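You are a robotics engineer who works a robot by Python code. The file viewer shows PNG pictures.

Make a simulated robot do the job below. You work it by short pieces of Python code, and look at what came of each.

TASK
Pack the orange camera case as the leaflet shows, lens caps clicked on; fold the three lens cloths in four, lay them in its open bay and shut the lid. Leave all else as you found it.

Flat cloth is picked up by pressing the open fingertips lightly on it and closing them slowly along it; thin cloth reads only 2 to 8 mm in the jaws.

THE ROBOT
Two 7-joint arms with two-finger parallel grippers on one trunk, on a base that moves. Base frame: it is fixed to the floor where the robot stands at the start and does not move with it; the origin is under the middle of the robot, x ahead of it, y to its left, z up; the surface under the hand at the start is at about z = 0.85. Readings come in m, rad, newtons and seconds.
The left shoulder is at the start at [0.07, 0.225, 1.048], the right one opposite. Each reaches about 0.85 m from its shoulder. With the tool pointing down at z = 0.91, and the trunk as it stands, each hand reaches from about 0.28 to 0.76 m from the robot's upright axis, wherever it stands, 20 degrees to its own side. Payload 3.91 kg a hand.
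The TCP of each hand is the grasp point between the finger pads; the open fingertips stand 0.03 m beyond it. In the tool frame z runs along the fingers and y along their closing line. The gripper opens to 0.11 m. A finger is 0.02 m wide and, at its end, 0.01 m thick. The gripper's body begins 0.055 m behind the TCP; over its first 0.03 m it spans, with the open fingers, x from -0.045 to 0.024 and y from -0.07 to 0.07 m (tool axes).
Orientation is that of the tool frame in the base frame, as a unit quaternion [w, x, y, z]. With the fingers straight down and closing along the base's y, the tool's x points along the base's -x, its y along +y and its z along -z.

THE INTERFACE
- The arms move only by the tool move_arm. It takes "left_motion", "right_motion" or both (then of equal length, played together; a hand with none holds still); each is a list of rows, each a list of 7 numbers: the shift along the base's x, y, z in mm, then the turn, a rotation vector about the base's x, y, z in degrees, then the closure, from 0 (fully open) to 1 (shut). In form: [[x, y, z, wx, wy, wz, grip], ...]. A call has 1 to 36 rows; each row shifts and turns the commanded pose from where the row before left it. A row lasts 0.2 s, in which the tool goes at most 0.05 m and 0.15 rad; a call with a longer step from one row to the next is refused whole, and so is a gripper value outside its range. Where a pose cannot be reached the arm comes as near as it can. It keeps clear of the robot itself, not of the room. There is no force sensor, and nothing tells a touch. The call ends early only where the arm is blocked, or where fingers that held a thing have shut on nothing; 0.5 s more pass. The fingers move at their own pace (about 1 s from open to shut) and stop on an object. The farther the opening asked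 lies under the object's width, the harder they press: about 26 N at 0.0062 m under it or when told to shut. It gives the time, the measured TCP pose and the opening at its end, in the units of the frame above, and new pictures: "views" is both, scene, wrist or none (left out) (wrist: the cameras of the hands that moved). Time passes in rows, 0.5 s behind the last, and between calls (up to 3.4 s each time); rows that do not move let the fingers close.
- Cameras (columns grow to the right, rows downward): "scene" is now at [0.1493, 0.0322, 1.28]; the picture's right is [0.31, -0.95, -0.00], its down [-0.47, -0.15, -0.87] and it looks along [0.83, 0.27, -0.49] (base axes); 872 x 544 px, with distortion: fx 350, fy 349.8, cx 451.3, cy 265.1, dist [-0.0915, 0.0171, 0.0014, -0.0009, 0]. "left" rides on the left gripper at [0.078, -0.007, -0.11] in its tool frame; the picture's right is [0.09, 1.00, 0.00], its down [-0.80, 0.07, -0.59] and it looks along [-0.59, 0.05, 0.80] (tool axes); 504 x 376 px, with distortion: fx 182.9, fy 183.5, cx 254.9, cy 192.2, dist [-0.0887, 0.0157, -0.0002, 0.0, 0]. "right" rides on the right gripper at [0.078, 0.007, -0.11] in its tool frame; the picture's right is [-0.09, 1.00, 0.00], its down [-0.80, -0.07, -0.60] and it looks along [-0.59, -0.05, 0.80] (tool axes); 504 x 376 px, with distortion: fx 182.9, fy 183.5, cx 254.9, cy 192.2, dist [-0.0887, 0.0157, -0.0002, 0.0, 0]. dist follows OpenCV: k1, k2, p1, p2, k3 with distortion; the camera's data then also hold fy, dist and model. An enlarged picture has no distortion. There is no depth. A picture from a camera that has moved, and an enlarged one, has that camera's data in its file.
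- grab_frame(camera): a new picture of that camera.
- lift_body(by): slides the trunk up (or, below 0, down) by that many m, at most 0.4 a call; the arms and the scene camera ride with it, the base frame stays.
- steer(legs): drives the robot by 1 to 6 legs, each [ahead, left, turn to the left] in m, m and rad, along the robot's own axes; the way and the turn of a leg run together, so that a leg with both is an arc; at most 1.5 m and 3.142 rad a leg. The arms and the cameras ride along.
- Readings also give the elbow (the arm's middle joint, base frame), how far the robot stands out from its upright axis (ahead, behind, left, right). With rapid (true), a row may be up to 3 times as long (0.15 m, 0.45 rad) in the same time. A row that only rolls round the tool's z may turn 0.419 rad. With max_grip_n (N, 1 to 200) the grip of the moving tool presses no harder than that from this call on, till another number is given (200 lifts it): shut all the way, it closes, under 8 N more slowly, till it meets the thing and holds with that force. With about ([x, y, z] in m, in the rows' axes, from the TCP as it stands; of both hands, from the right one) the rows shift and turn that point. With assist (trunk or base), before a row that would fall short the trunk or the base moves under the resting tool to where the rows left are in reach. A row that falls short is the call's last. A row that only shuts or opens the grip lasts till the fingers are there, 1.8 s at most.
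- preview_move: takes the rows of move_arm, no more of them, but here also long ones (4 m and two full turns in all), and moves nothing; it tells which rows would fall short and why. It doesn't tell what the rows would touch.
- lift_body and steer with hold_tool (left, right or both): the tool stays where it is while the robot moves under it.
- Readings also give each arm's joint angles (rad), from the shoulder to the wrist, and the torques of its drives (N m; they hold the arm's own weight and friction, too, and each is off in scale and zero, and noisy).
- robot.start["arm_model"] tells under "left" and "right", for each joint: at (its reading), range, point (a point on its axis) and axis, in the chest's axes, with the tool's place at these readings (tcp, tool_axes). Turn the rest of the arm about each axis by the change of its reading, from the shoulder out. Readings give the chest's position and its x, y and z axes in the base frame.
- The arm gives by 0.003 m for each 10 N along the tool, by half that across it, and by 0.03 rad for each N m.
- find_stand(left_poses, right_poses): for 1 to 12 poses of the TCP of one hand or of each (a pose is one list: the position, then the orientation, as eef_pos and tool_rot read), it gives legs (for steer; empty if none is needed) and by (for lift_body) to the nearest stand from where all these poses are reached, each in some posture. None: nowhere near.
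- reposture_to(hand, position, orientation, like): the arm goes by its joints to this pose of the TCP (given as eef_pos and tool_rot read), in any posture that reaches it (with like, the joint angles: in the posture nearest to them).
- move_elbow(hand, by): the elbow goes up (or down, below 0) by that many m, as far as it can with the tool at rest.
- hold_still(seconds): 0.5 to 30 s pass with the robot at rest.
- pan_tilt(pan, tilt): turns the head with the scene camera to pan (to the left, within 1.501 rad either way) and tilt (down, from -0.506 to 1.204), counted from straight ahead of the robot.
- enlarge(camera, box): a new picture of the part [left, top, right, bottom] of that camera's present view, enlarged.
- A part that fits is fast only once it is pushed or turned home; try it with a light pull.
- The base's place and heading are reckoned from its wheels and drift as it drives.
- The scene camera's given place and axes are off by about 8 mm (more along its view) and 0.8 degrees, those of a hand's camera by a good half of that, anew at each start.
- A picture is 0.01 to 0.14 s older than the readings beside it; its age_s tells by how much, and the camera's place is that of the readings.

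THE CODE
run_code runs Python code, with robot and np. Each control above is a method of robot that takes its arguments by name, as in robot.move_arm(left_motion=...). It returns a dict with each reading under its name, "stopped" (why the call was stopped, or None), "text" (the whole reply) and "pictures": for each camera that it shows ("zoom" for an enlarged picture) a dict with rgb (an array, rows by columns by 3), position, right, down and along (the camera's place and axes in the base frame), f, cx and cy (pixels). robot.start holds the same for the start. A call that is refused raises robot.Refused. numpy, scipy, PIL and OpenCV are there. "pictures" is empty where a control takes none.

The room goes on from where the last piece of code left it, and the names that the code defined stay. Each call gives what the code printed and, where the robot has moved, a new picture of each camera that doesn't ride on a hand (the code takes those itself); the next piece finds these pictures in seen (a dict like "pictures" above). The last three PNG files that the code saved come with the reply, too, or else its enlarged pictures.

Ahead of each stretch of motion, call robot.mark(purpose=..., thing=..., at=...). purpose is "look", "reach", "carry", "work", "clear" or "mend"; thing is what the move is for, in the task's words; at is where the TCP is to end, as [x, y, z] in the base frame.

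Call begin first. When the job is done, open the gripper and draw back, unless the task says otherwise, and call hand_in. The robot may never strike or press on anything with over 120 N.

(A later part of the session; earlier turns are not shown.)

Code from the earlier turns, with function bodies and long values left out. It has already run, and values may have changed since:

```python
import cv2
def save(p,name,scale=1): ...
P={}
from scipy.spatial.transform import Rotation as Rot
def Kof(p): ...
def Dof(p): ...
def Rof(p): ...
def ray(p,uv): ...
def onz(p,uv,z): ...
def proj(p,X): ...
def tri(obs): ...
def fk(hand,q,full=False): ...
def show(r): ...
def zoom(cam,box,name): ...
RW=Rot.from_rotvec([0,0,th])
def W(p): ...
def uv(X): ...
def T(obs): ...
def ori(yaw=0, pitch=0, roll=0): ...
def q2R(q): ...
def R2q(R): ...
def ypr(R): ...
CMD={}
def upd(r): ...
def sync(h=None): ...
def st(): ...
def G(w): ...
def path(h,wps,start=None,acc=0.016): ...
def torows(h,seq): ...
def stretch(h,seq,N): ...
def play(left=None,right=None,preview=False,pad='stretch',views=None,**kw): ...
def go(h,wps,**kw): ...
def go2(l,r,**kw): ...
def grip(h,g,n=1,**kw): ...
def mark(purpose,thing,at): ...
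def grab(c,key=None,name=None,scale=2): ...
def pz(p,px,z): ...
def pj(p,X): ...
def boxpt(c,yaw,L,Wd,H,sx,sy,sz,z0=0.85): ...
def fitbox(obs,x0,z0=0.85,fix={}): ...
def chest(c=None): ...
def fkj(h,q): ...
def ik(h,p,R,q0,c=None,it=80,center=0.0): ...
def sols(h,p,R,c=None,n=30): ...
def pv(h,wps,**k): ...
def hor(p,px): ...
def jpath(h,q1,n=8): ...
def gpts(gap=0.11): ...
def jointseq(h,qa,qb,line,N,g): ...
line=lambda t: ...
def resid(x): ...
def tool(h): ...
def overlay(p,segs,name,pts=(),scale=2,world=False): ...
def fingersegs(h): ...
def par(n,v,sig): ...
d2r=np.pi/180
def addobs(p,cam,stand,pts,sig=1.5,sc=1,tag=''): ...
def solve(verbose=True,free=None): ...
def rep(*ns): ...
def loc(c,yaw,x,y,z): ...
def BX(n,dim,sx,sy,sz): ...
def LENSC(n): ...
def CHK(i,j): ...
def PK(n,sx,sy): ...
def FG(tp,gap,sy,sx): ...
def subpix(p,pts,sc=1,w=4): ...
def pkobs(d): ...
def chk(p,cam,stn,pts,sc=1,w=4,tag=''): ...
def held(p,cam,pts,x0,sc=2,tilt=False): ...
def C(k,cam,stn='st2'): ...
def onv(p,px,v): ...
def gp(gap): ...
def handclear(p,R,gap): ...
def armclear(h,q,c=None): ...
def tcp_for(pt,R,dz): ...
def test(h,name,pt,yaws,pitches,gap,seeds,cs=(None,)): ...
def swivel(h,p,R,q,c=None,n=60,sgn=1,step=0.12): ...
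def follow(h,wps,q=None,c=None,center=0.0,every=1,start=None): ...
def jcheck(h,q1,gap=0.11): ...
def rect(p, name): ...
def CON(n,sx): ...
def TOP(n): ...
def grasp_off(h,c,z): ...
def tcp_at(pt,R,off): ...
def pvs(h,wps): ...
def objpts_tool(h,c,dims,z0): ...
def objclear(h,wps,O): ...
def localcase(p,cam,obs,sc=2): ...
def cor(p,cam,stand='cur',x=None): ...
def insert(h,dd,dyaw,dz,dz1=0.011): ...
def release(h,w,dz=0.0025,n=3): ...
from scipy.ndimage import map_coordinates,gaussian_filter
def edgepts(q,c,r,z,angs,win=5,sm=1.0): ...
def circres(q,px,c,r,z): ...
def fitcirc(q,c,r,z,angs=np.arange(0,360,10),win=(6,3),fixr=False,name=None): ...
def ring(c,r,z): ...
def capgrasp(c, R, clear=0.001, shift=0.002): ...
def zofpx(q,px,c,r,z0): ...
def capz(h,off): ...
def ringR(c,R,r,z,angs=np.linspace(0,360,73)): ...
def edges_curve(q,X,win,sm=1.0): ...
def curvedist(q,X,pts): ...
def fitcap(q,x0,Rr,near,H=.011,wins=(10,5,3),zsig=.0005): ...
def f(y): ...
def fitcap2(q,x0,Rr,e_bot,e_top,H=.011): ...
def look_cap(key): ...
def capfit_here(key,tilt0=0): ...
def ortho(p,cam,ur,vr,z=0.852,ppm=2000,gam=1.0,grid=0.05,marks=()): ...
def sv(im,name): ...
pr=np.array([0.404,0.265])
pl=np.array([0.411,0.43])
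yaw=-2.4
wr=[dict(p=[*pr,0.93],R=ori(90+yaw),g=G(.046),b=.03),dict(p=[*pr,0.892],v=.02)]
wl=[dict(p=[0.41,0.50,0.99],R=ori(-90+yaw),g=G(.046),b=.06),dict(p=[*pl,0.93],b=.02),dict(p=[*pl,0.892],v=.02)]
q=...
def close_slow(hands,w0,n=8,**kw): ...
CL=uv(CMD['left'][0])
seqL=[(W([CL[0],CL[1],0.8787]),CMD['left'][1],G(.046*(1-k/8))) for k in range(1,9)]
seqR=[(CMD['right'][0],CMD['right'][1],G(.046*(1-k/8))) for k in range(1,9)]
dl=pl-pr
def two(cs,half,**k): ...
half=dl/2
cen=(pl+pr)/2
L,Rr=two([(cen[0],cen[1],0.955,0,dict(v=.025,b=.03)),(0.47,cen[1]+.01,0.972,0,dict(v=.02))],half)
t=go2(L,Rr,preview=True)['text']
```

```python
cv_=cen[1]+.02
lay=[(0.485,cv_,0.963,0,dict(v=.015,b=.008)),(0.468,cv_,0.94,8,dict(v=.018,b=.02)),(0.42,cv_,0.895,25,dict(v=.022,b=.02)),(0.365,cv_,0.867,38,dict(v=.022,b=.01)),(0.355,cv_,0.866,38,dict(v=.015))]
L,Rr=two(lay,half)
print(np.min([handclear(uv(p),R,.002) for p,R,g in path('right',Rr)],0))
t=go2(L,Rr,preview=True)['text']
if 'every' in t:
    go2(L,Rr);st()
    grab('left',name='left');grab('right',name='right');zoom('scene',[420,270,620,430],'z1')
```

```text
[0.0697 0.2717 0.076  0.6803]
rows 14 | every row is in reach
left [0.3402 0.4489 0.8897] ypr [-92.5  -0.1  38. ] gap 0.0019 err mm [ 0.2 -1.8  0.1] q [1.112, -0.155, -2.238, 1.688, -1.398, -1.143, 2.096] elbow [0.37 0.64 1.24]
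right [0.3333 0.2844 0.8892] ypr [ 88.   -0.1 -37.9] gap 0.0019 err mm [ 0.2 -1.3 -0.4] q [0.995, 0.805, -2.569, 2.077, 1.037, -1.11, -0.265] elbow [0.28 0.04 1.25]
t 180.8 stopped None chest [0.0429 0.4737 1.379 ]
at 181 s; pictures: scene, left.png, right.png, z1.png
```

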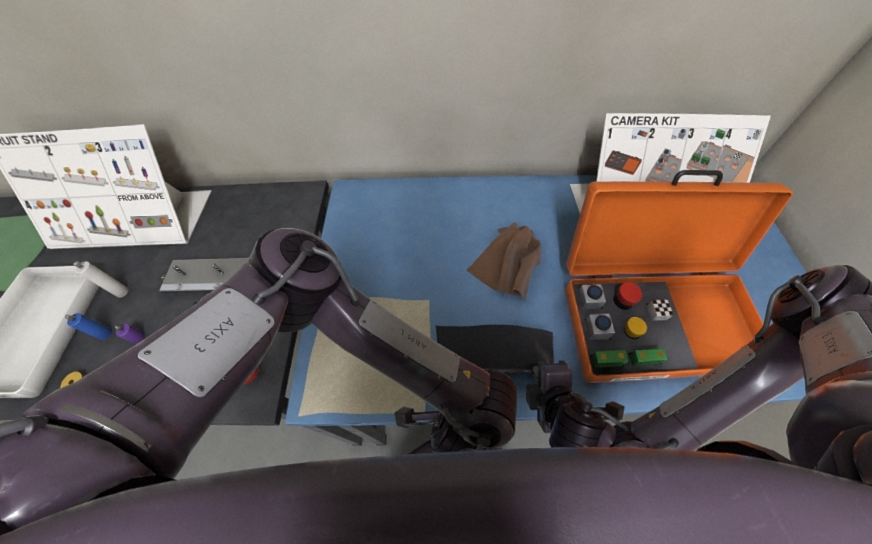

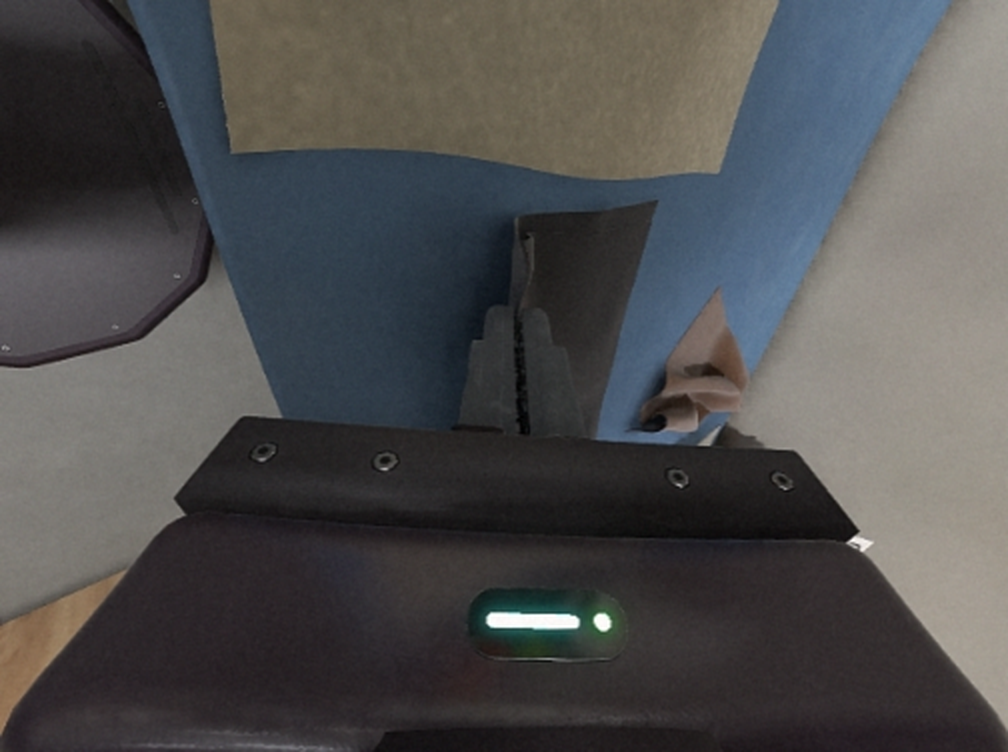

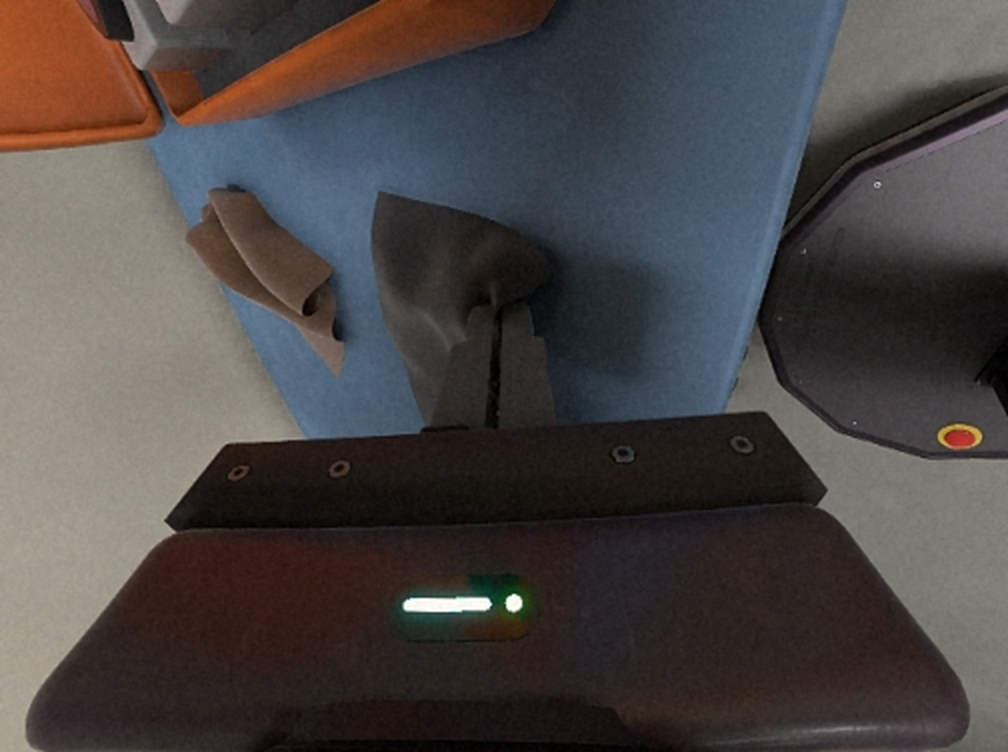

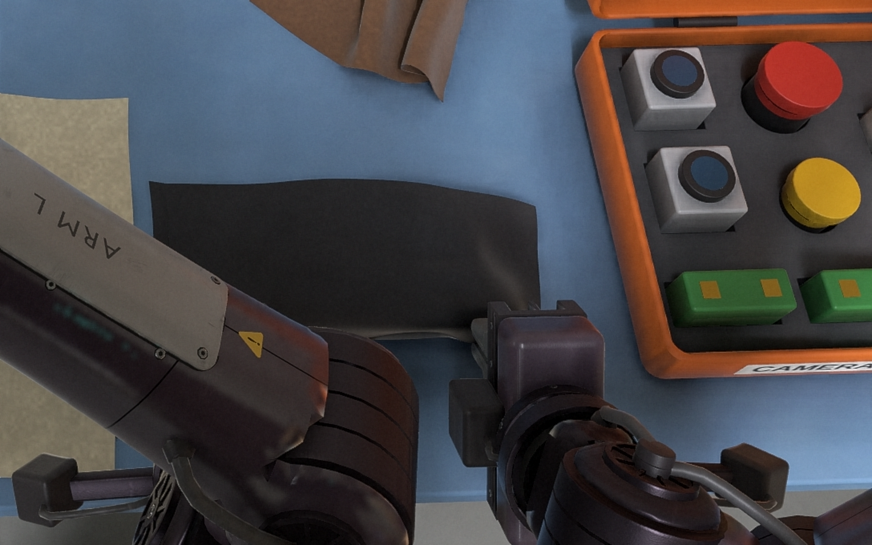

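```python
def off_crease(cu,cv,cz,lean,half,w=0.018):
    s_,c_=np.sin(lean*d2r),np.cos(lean*d2r)
    return [(cu-.001,cv,cz+.001,lean,dict(g=G(w),v=.0005,b=0)),(cu-.03*s_-.004,cv,cz+.03*c_,lean,dict(v=.015,b=.015))]
L,Rr=two([(0.355-.022,cv_,0.866+.024,38,dict(g=G(.018),v=.015,b=.015)),(0.37,cv_,0.93,18,dict(b=.03)),(0.41,cv_,0.96,0,dict())],half)
L[-1].update(p=[0.41,0.58,0.99],g=G(.046));Rr[-1].update(p=[0.41,0.29,0.99],g=G(.046))
t=go2(L,Rr,preview=True)['text'];follow('right',Rr,every=2);follow('left',L,every=3)
```

```text
rows 10 | left hand would fall short: row 2 (row 2: the arm would meet the robot's body; short by 0.004 m and 0.0 rad; another posture of the arm reaches the last pose; with assist the robot looks for a place from which the rows are in reach)
    [0.325 0.286 0.899] [ 0.97  0.8  -2.57  2.1   1.14 -1.12 -0.36] e0.000 m0.00 [0.28 0.04 1.24]
    [0.315 0.286 0.917] [ 0.96  0.84 -2.56  2.18  1.2  -1.13 -0.46] e0.000 m0.01 [0.27 0.03 1.25]
    [0.34  0.286 0.942] [ 0.79  1.17 -1.76  2.31 -0.41 -1.11  0.47] e0.000 m0.21 [ 0.2  -0.02  1.28]
    [0.375 0.287 0.969] [ 0.8   0.99 -1.32  2.18 -1.35 -0.76  1.09] e0.000 m0.12 [0.24 0.01 1.25]
    [0.405 0.29  0.987] [ 1.03  0.89 -1.4   2.03 -1.47 -0.44  1.13] e0.001 m0.00 [0.29 0.03 1.28]
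    [0.331 0.451 0.899] [ 1.13 -0.18 -2.24  1.72 -1.47 -1.12  2.2 ] e0.002 m0.00 [0.37 0.63 1.24]
    [0.337 0.451 0.932] [ 1.38 -0.19 -2.23  1.88 -1.31 -0.82  2.16] e0.000 m0.15 [0.39 0.63 1.31]
    [0.384 0.506 0.972] [ 1.58  0.23 -2.11  1.99 -1.08 -0.38  1.66] e0.000 m0.39 [0.4  0.75 1.37]
    [0.41 0.58 0.99] [ 1.67  0.49 -2.14  1.98 -1.05 -0.12  1.39] e0.000 m0.42 [0.38 0.83 1.4 ]
at 181 s; pictures: scene
```

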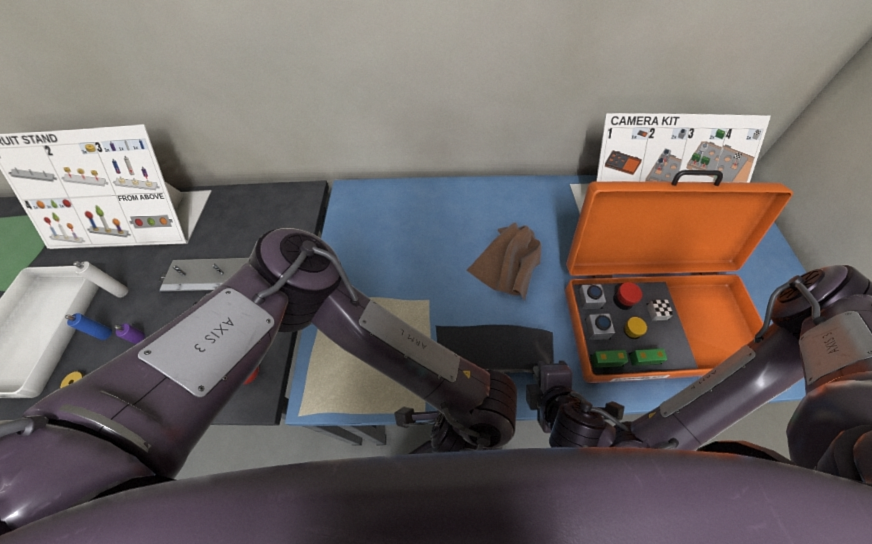

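```python
L,Rr=two([(0.355-.018,cv_,0.866+.022,27,dict(g=G(.018),v=.015,b=.012)),(0.36,cv_,0.93,10,dict(b=.03)),(0.41,cv_,0.96,0,dict())],half)
L[-1].update(p=[0.41,0.58,0.99],g=G(.046));Rr[-1].update(p=[0.41,0.27,0.99],g=G(.046))
t=go2(L,Rr,preview=True)['text']
if 'every' in t:
    mark('clear','black lens cloth',[0.41,0.27,0.99])
    play(left=[(CMD['left'][0],CMD['left'][1],G(.016))],right=[(CMD['right'][0],CMD['right'][1],G(.016))])
    go2(L,Rr);st()
    P['z46']=zoom('scene',[410,280,600,410],'z1');grab('right','r46');grab('left','l46')
    sv(np.hstack([ortho(P[k],c_,(.27,.55),(.2,.54),ppm=1400,gam=.55) for k,c_ in(('z46','scene'),('r46','right'),('l46','left'))]),'z2')
```

```text
rows 12 | every row is in reach
left [0.4099 0.5779 0.9904] ypr [-92.7  -0.4   0.1] gap 0.0467 err mm [-0.1 -2.1  0.4] q [1.541, 0.543, -1.976, 1.979, -1.196, -0.195, 1.36] elbow [0.38 0.84 1.36]
right [0.4094 0.2698 0.9907] ypr [87.3  0.2 -0. ] gap 0.046 err mm [-0.6 -0.2  0.7] q [1.082, 0.962, -1.436, 2.032, -1.44, -0.368, 1.073] elbow [0.28 0.02 1.29]
t 185.0 stopped None chest [0.0443 0.4748 1.3788]
at 185 s; pictures: scene, z1.png, z2.png
```

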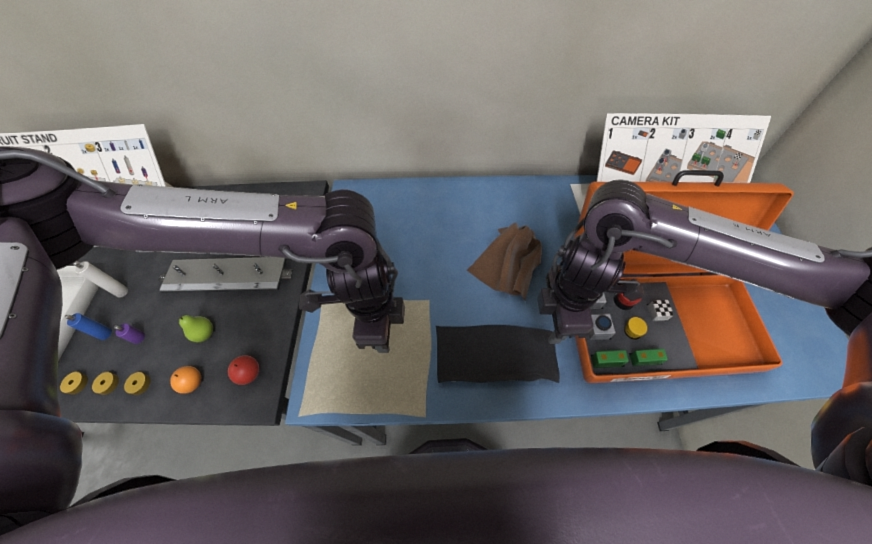

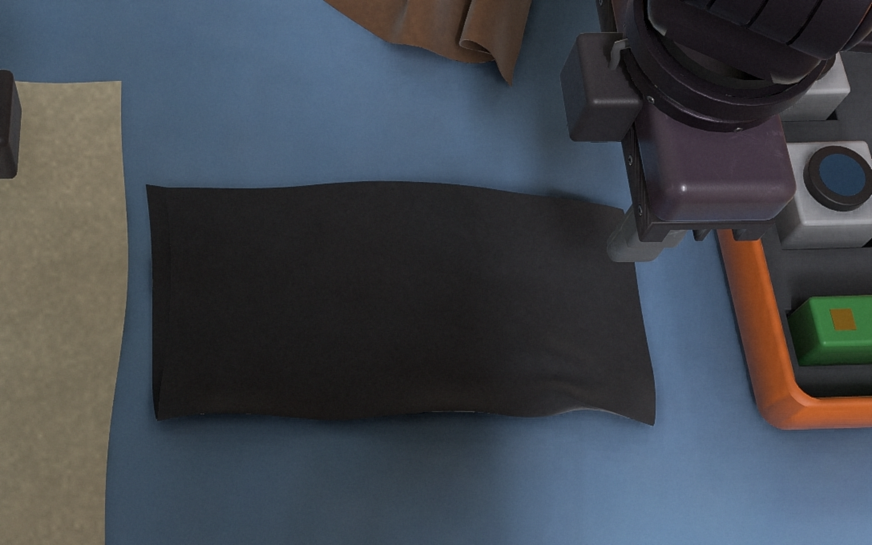

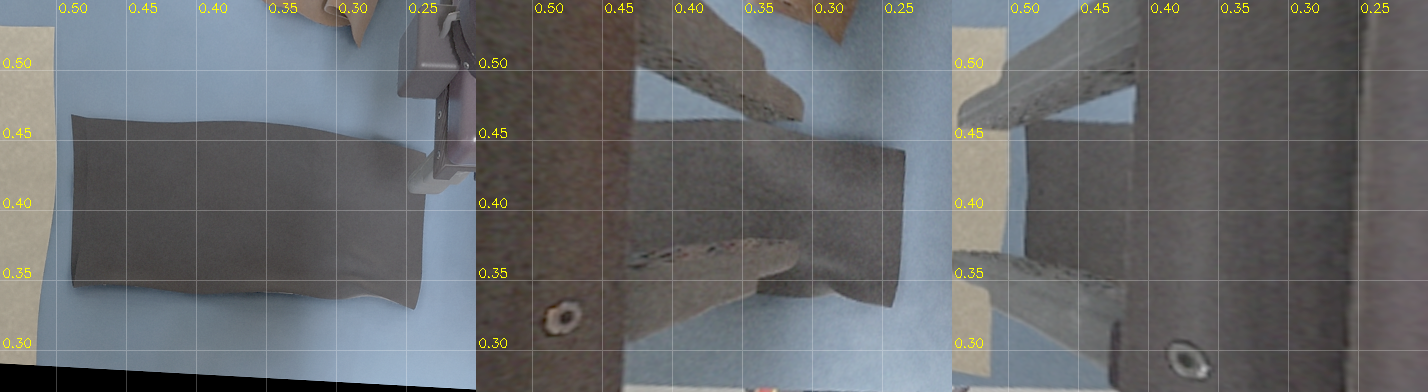

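```python
def enh(p,lo=0,hi=110,sc=2,gam=.9):
    a=np.clip((gaussian_filter(p['rgb'].astype(float),(.7,.7,0))-lo)/(hi-lo),0,1)**gam;return cv2.resize((a*255).astype(np.uint8),None,fx=sc,fy=sc,interpolation=cv2.INTER_CUBIC)
z=zoom('right',[180,75,340,195],'z1');sv(enh(z),'z1')
z=zoom('scene',[425,315,570,395],'z2');sv(enh(z,10,75,1.5),'z2')
```

```text
at 185 s; pictures: z1.png, z2.png
```

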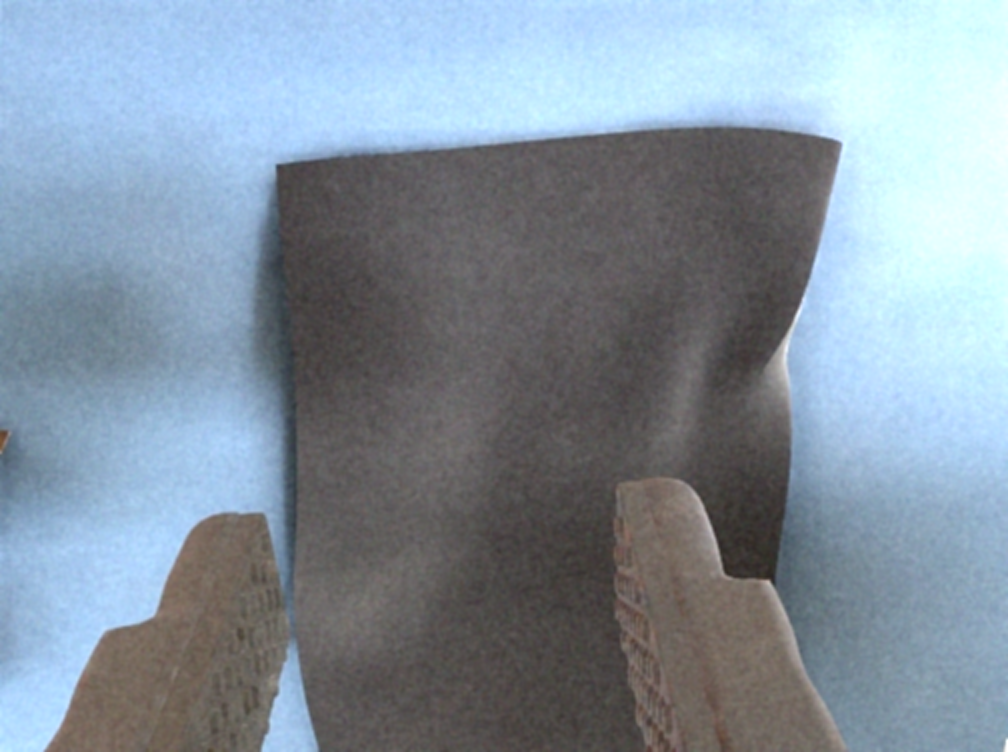

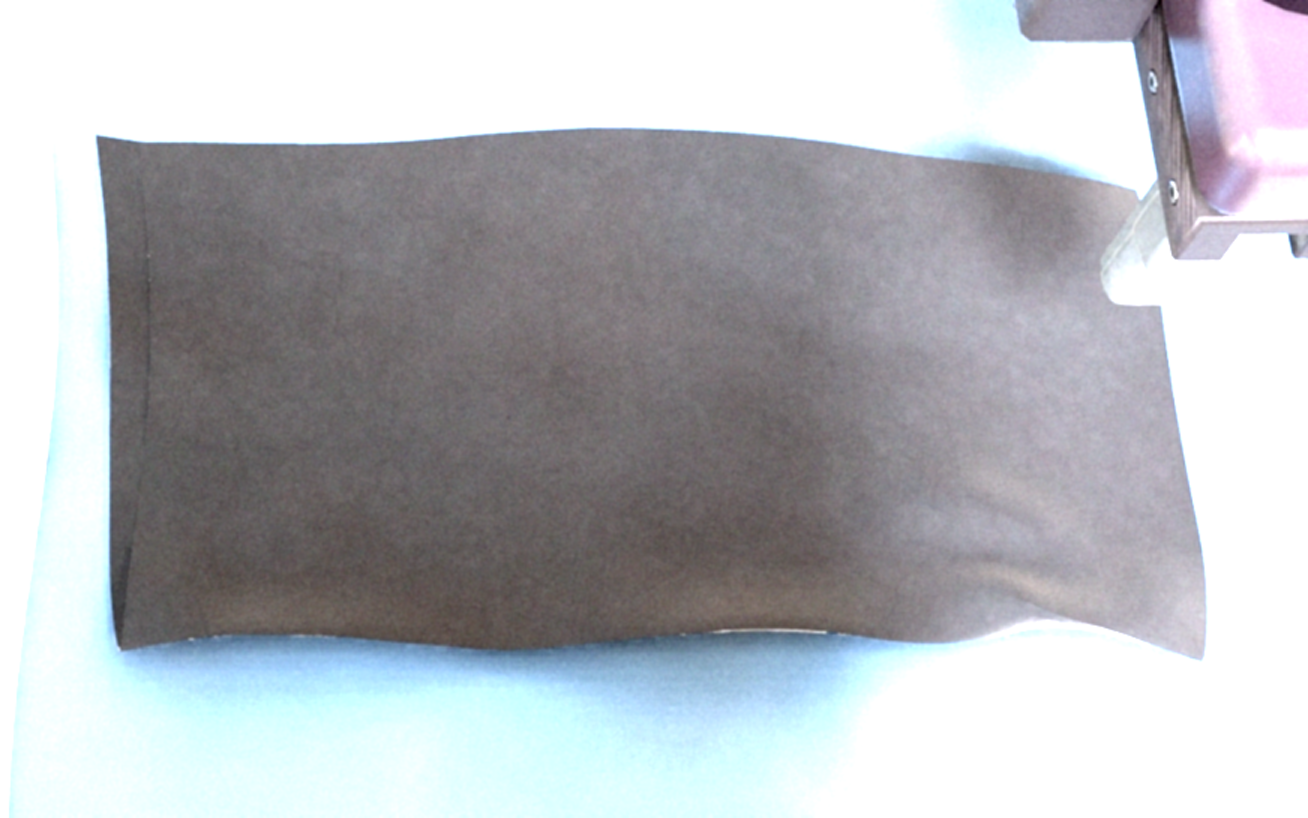

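```python
def pinch_seq(h,w0,n=10,dz=-0.0005):
    p,R,_=CMD[h];return [(p+[0,0,dz*k/(n+3)],R,G(w0*max(0,1-k/n))) for k in range(1,n+4)]
p2=np.array([0.402,0.362]);R2=ori(177)
mark('reach','black lens cloth',[*p2,0.88])
wr=[dict(p=[*p2,0.93],R=R2,g=G(.05),b=.025),dict(p=[*p2,0.89],v=.02,b=0),dict(p=[*p2,0.8788],v=.005)]
t=pvs('right',wr);print(t)
if 'every' in t:
    go('right',wr);st();grab('right','r47a')
    mark('work','black lens cloth',[*p2,0.88])
    play(right=pinch_seq('right',.05));st()
    grab('right','r47','right');z=zoom('right',[170,60,330,180],'z1');sv(enh(z),'z1')
    z=zoom('scene',[425,300,570,400],'z2');sv(enh(z,10,110,1.2),'z2')
```

```text
every row is in reach
left [0.4095 0.5788 0.9905] ypr [-92.7  -0.4   0.1] gap 0.0467 err mm [-0.5 -1.2  0.5] q [1.541, 0.545, -1.976, 1.979, -1.197, -0.195, 1.36] elbow [0.37 0.84 1.36]
right [0.4019 0.3624 0.8809] ypr [177.2   0.3  -0. ] gap 0.049 err mm [-0.1  0.4  2.1] q [1.208, 0.552, -1.939, 1.742, -1.061, -0.393, -0.375] elbow [0.36 0.11 1.28]
t 189.1 stopped None chest [0.0438 0.4755 1.3786]
left [0.4097 0.579  0.9905] ypr [-92.7  -0.4   0.1] gap 0.0467 err mm [-0.3 -1.   0.5] q [1.541, 0.543, -1.976, 1.981, -1.197, -0.194, 1.36] elbow [0.37 0.84 1.36]
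right [0.4023 0.3631 0.881 ] ypr [177.1   0.5  -0.1] gap 0.0091 err mm [0.3 1.1 2.7] q [1.208, 0.552, -1.937, 1.74, -1.061, -0.391, -0.374] elbow [0.36 0.11 1.28]
t 193.1 stopped None chest [0.0441 0.4759 1.3785]
at 193 s; pictures: scene, right.png, z1.png, z2.png
```

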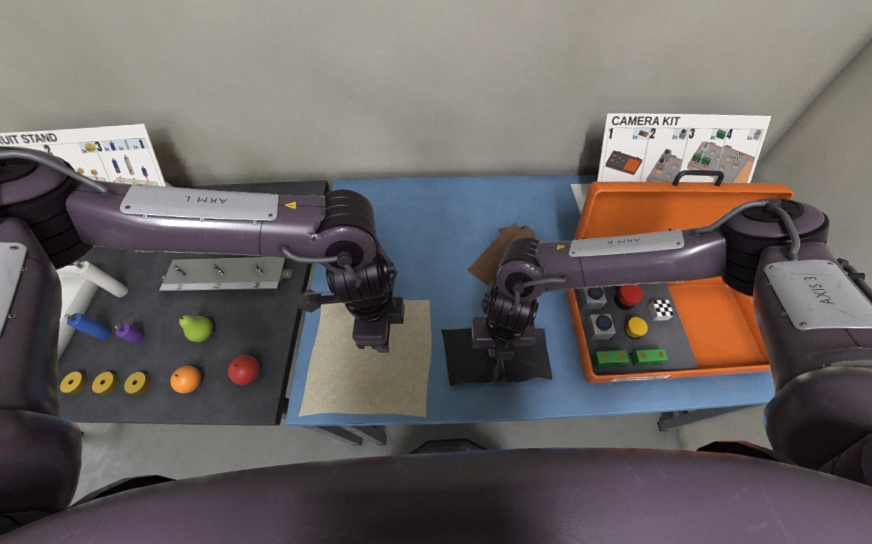

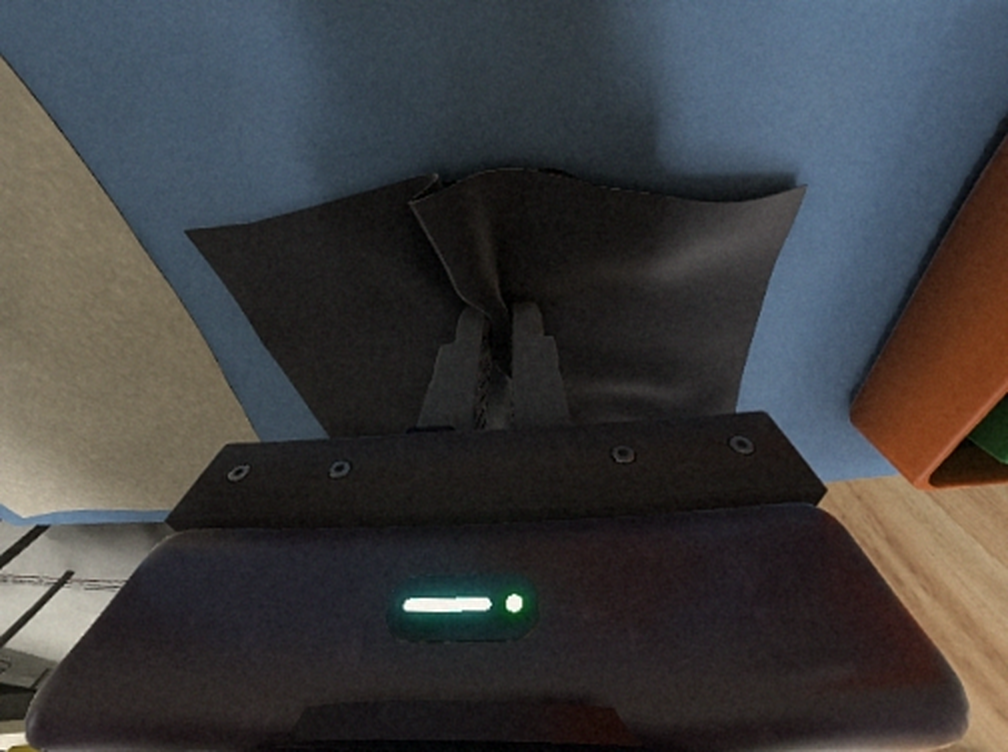

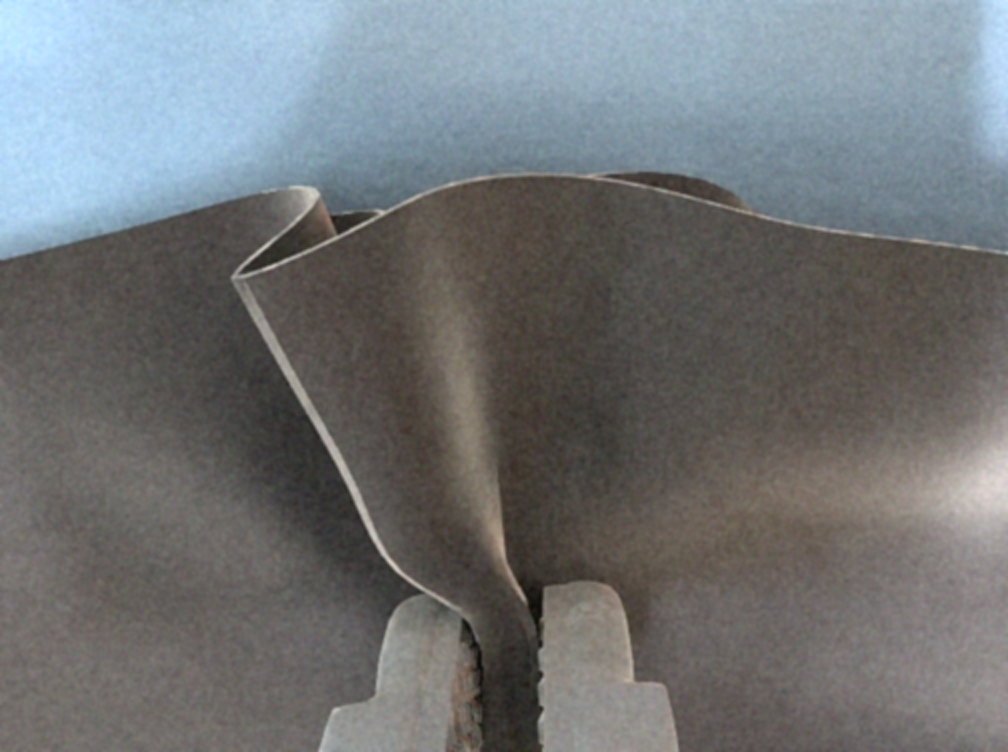

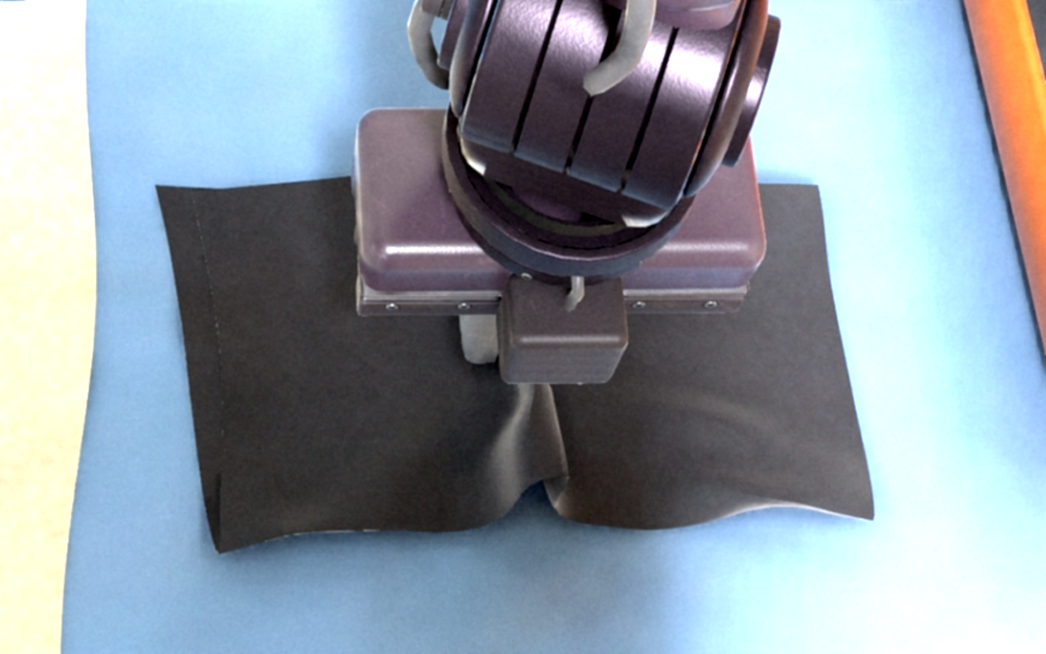

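```python
mark('carry','black lens cloth',[0.41,0.33,1.03])
wr=[dict(p=[*p2,0.99],v=.025,b=.02),dict(p=[0.41,0.33,1.03],v=.025,R=ori(165))]
t=pvs('right',wr);print(t)
if 'every' in t:
    go('right',wr);st()
    z=zoom('right',[170,60,330,180],'z1');sv(enh(z),'z1')
    grab('left','l48');sv(enh(P['l48'],0,160),'left')
    z=zoom('scene',[460,280,600,400],'z2');sv(enh(z,10,110,1.2),'z2')
```

```text
every row is in reach
left [0.4098 0.5788 0.9903] ypr [-92.7  -0.4   0.1] gap 0.0467 err mm [-0.2 -1.2  0.3] q [1.539, 0.543, -1.976, 1.979, -1.196, -0.195, 1.358] elbow [0.37 0.84 1.36]
right [0.4104 0.3299 1.0307] ypr [164.8   0.1   0.2] gap 0.0087 err mm [ 0.4 -0.1  0.7] q [1.641, 0.721, -1.955, 2.1, -1.253, -0.124, 0.044] elbow [0.35 0.07 1.39]
t 195.4 stopped None chest [0.0446 0.4754 1.3792]
at 196 s; pictures: scene, z1.png, left.png, z2.png
```

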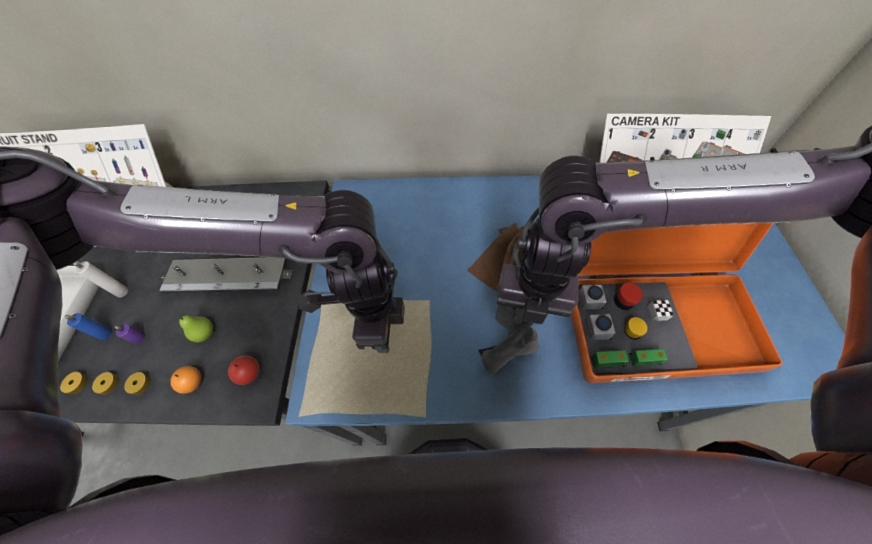

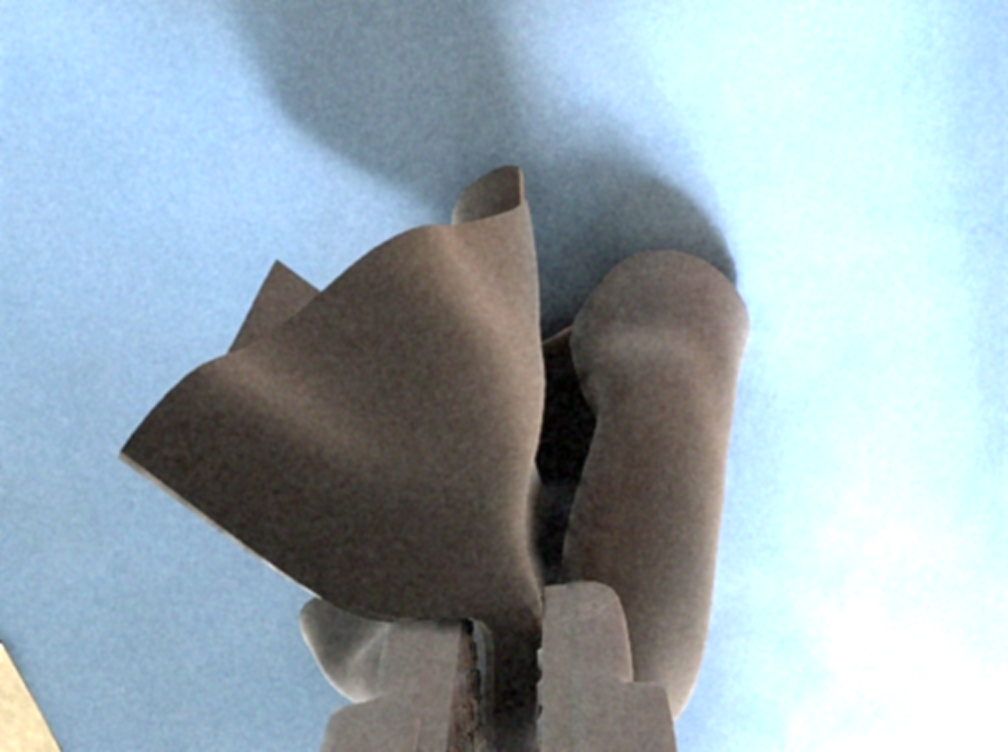

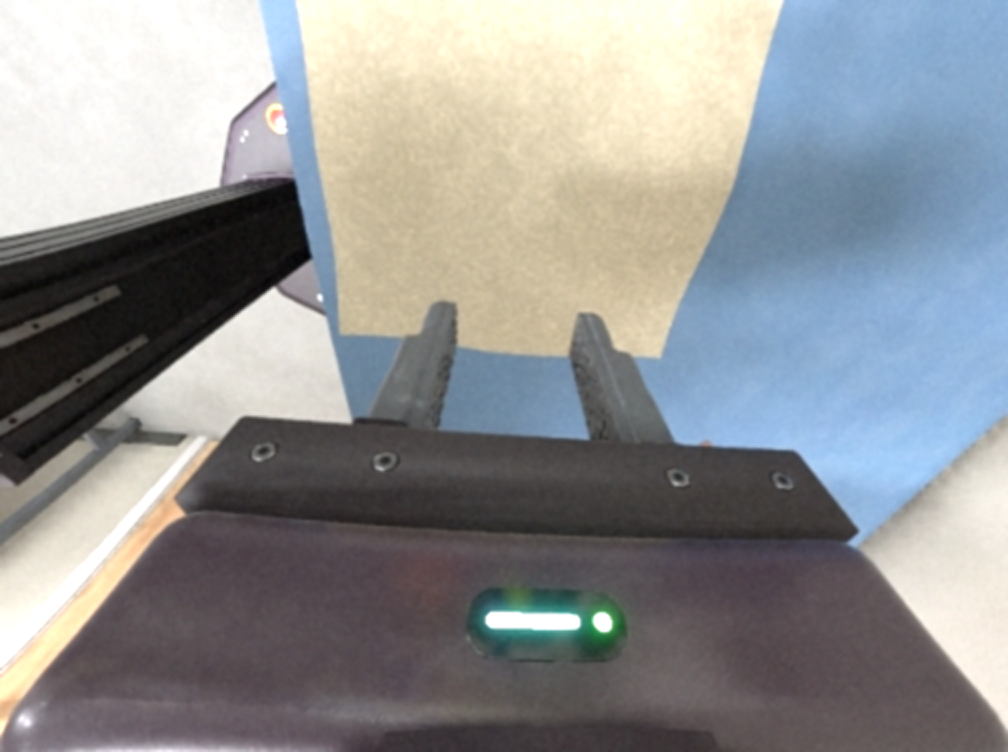

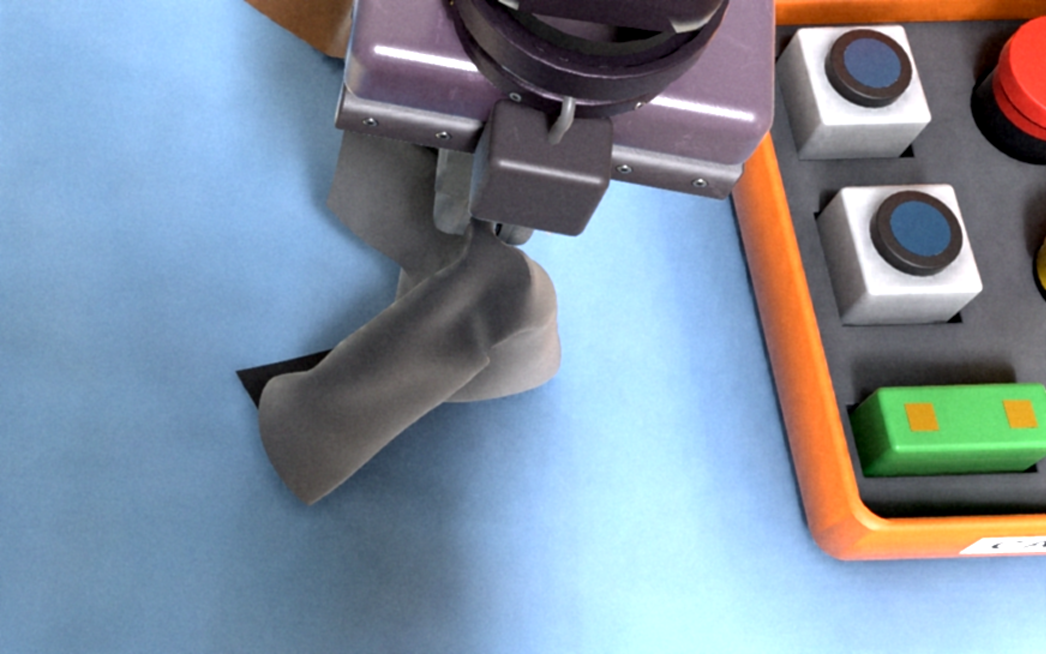

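```python
st()
p=grab('scene','c0','c0.png')
pl=grab('left','c0l','c0l.png')
pr=grab('right','c0r','c0r.png')
```

```text
left [0.4098 0.5788 0.9903] ypr [-92.7  -0.4   0.1] gap 0.0467 err mm [-0.2 -1.2  0.3] q [1.539, 0.543, -1.976, 1.979, -1.196, -0.195, 1.358] elbow [0.37 0.84 1.36]
right [0.4104 0.3299 1.0307] ypr [164.8   0.1   0.2] gap 0.0087 err mm [ 0.4 -0.1  0.7] q [1.641, 0.721, -1.955, 2.1, -1.253, -0.124, 0.044] elbow [0.35 0.07 1.39]
t 195.4 stopped None chest [0.0446 0.4754 1.3792]
at 196 s; pictures: c0.png.png, c0l.png.png, c0r.png.png
```

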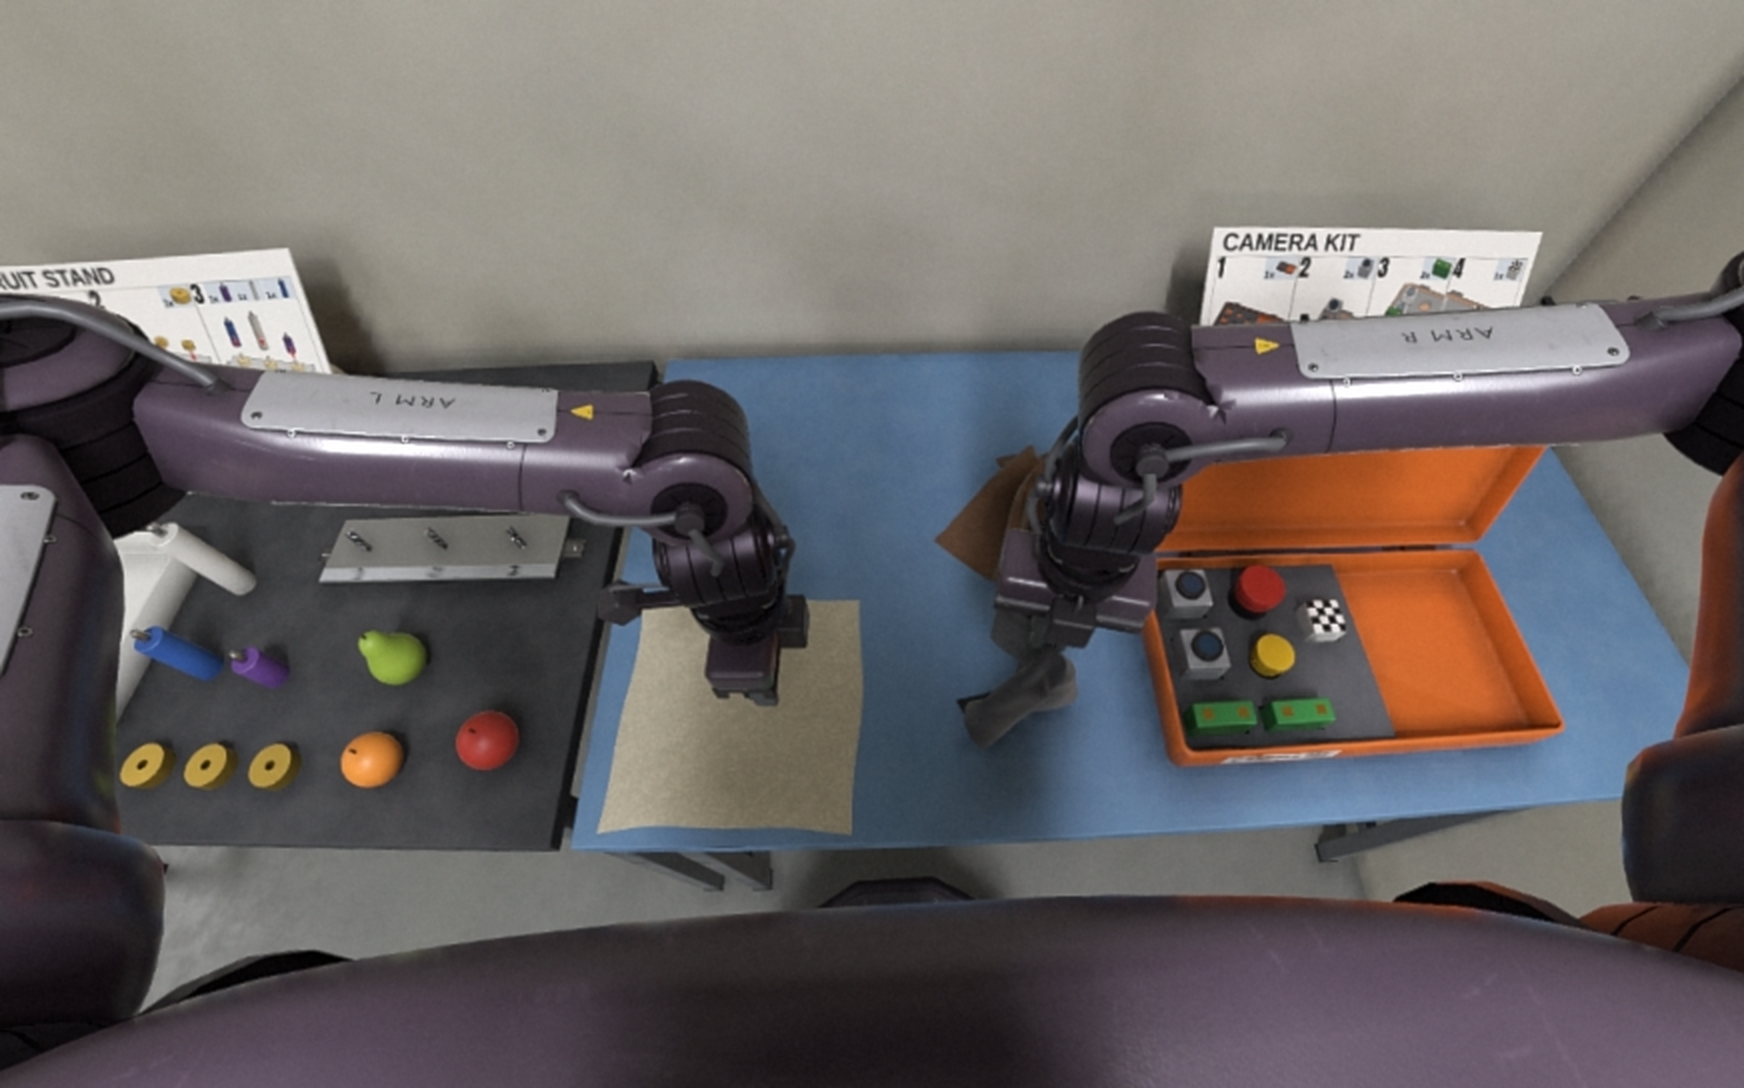

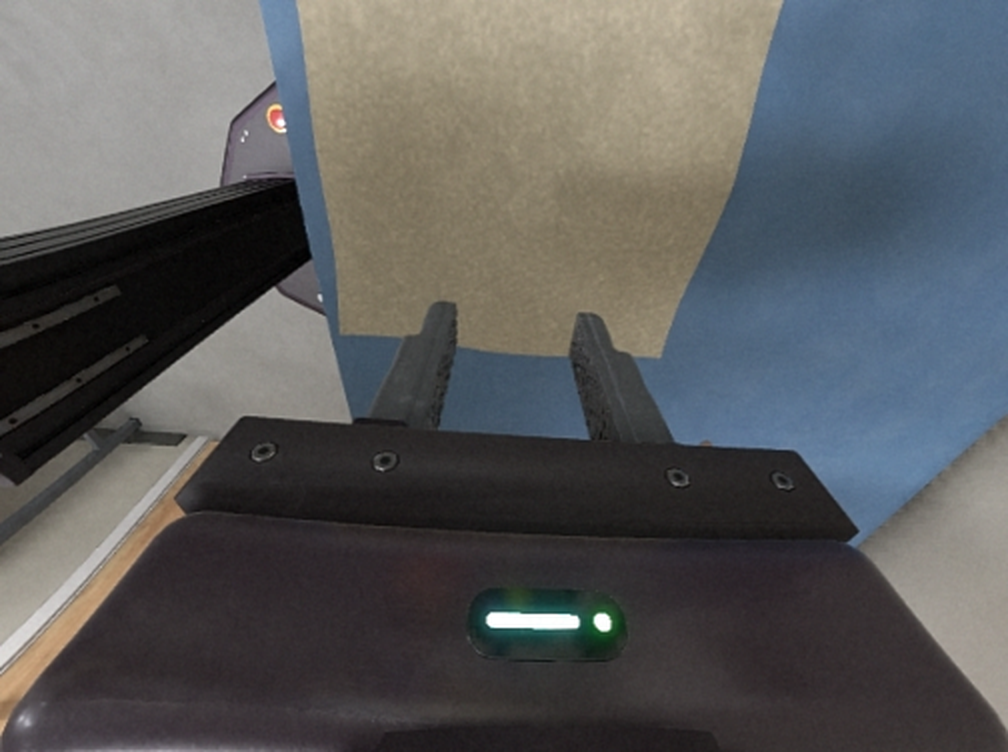

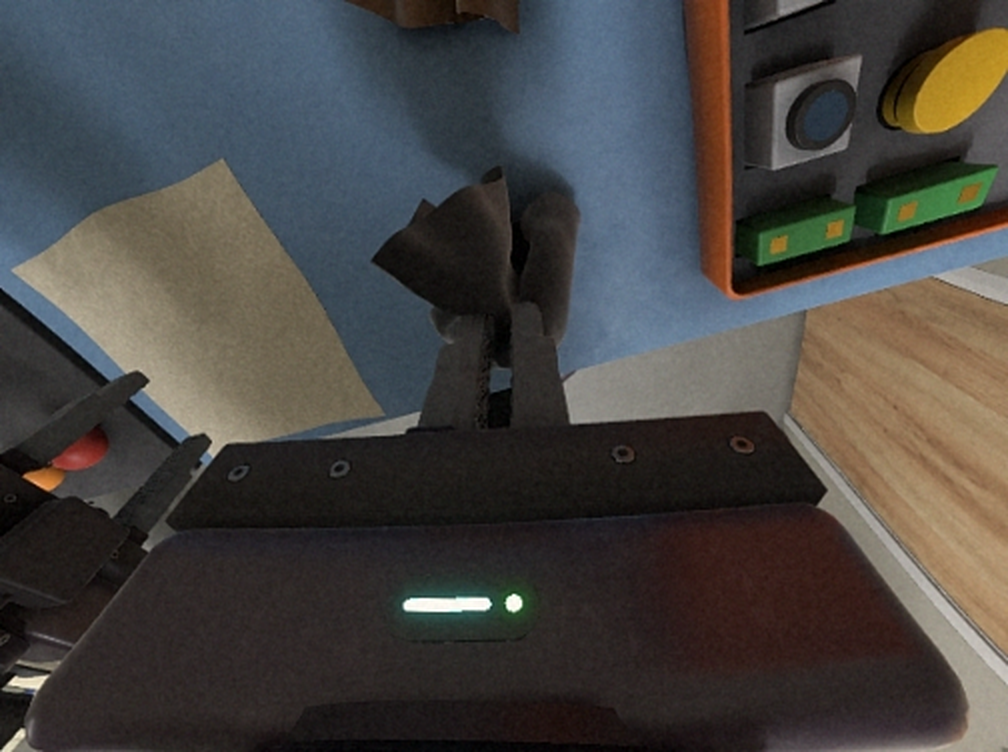

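```python
z1=zoom('scene',[465,285,565,385],'z1')
z2=zoom('right',[170,70,310,210],'z2')
sv(enh(z1,0,140,1),'z1');sv(enh(z2,0,90,1),'z2')
```

```text
at 196 s; pictures: z1.png, z2.png
```

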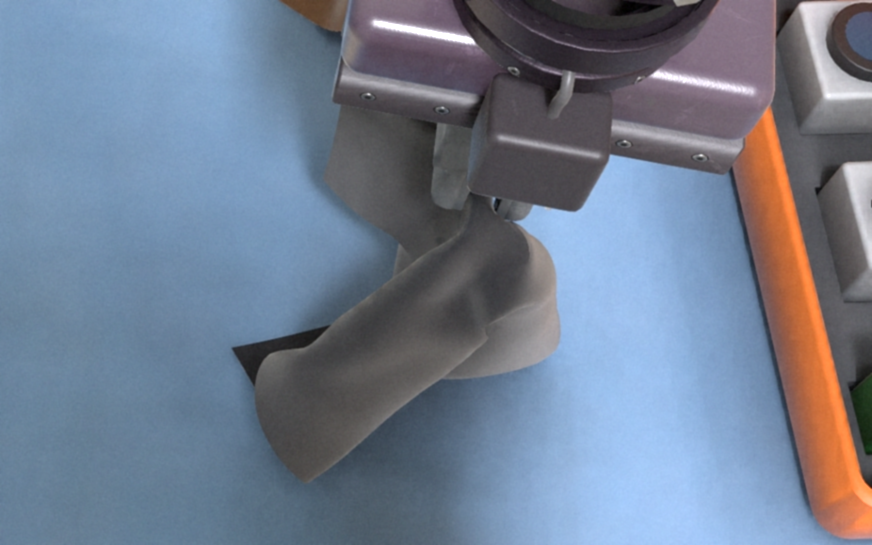

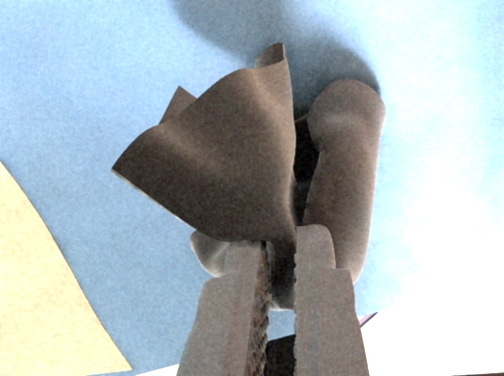

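```python
def one(cs,yaw,h='right'):
    """one hand: cs = (u,v,z_tip,lean,extra); lean>0: fingers lean toward +u"""
    out=[]
    for cu,cv,cz,lean,ex in cs:
        R=RW*Rot.from_euler('y',-lean,degrees=True)*RW.inv()*ori(ex.get('yaw',yaw))
        d=dict(p=tcp_for([cu,cv,cz],R,0.03),R=R);d.update({a:b for a,b in ex.items() if a!='yaw'});out.append(d)
    return out
wp=one([(0.495,0.365,0.99,0,dict(v=0.035,b=0.02)),(0.47,0.365,0.94,8,dict(v=0.02)),(0.42,0.365,0.895,20,dict(v=0.02)),(0.37,0.365,0.869,28,dict(v=0.02)),(0.35,0.365,0.867,28,dict(v=0.02))],90)
t=pvs('right',wp);print(t)
```

```text
every row is in reach
at 196 s; pictures: scene
```

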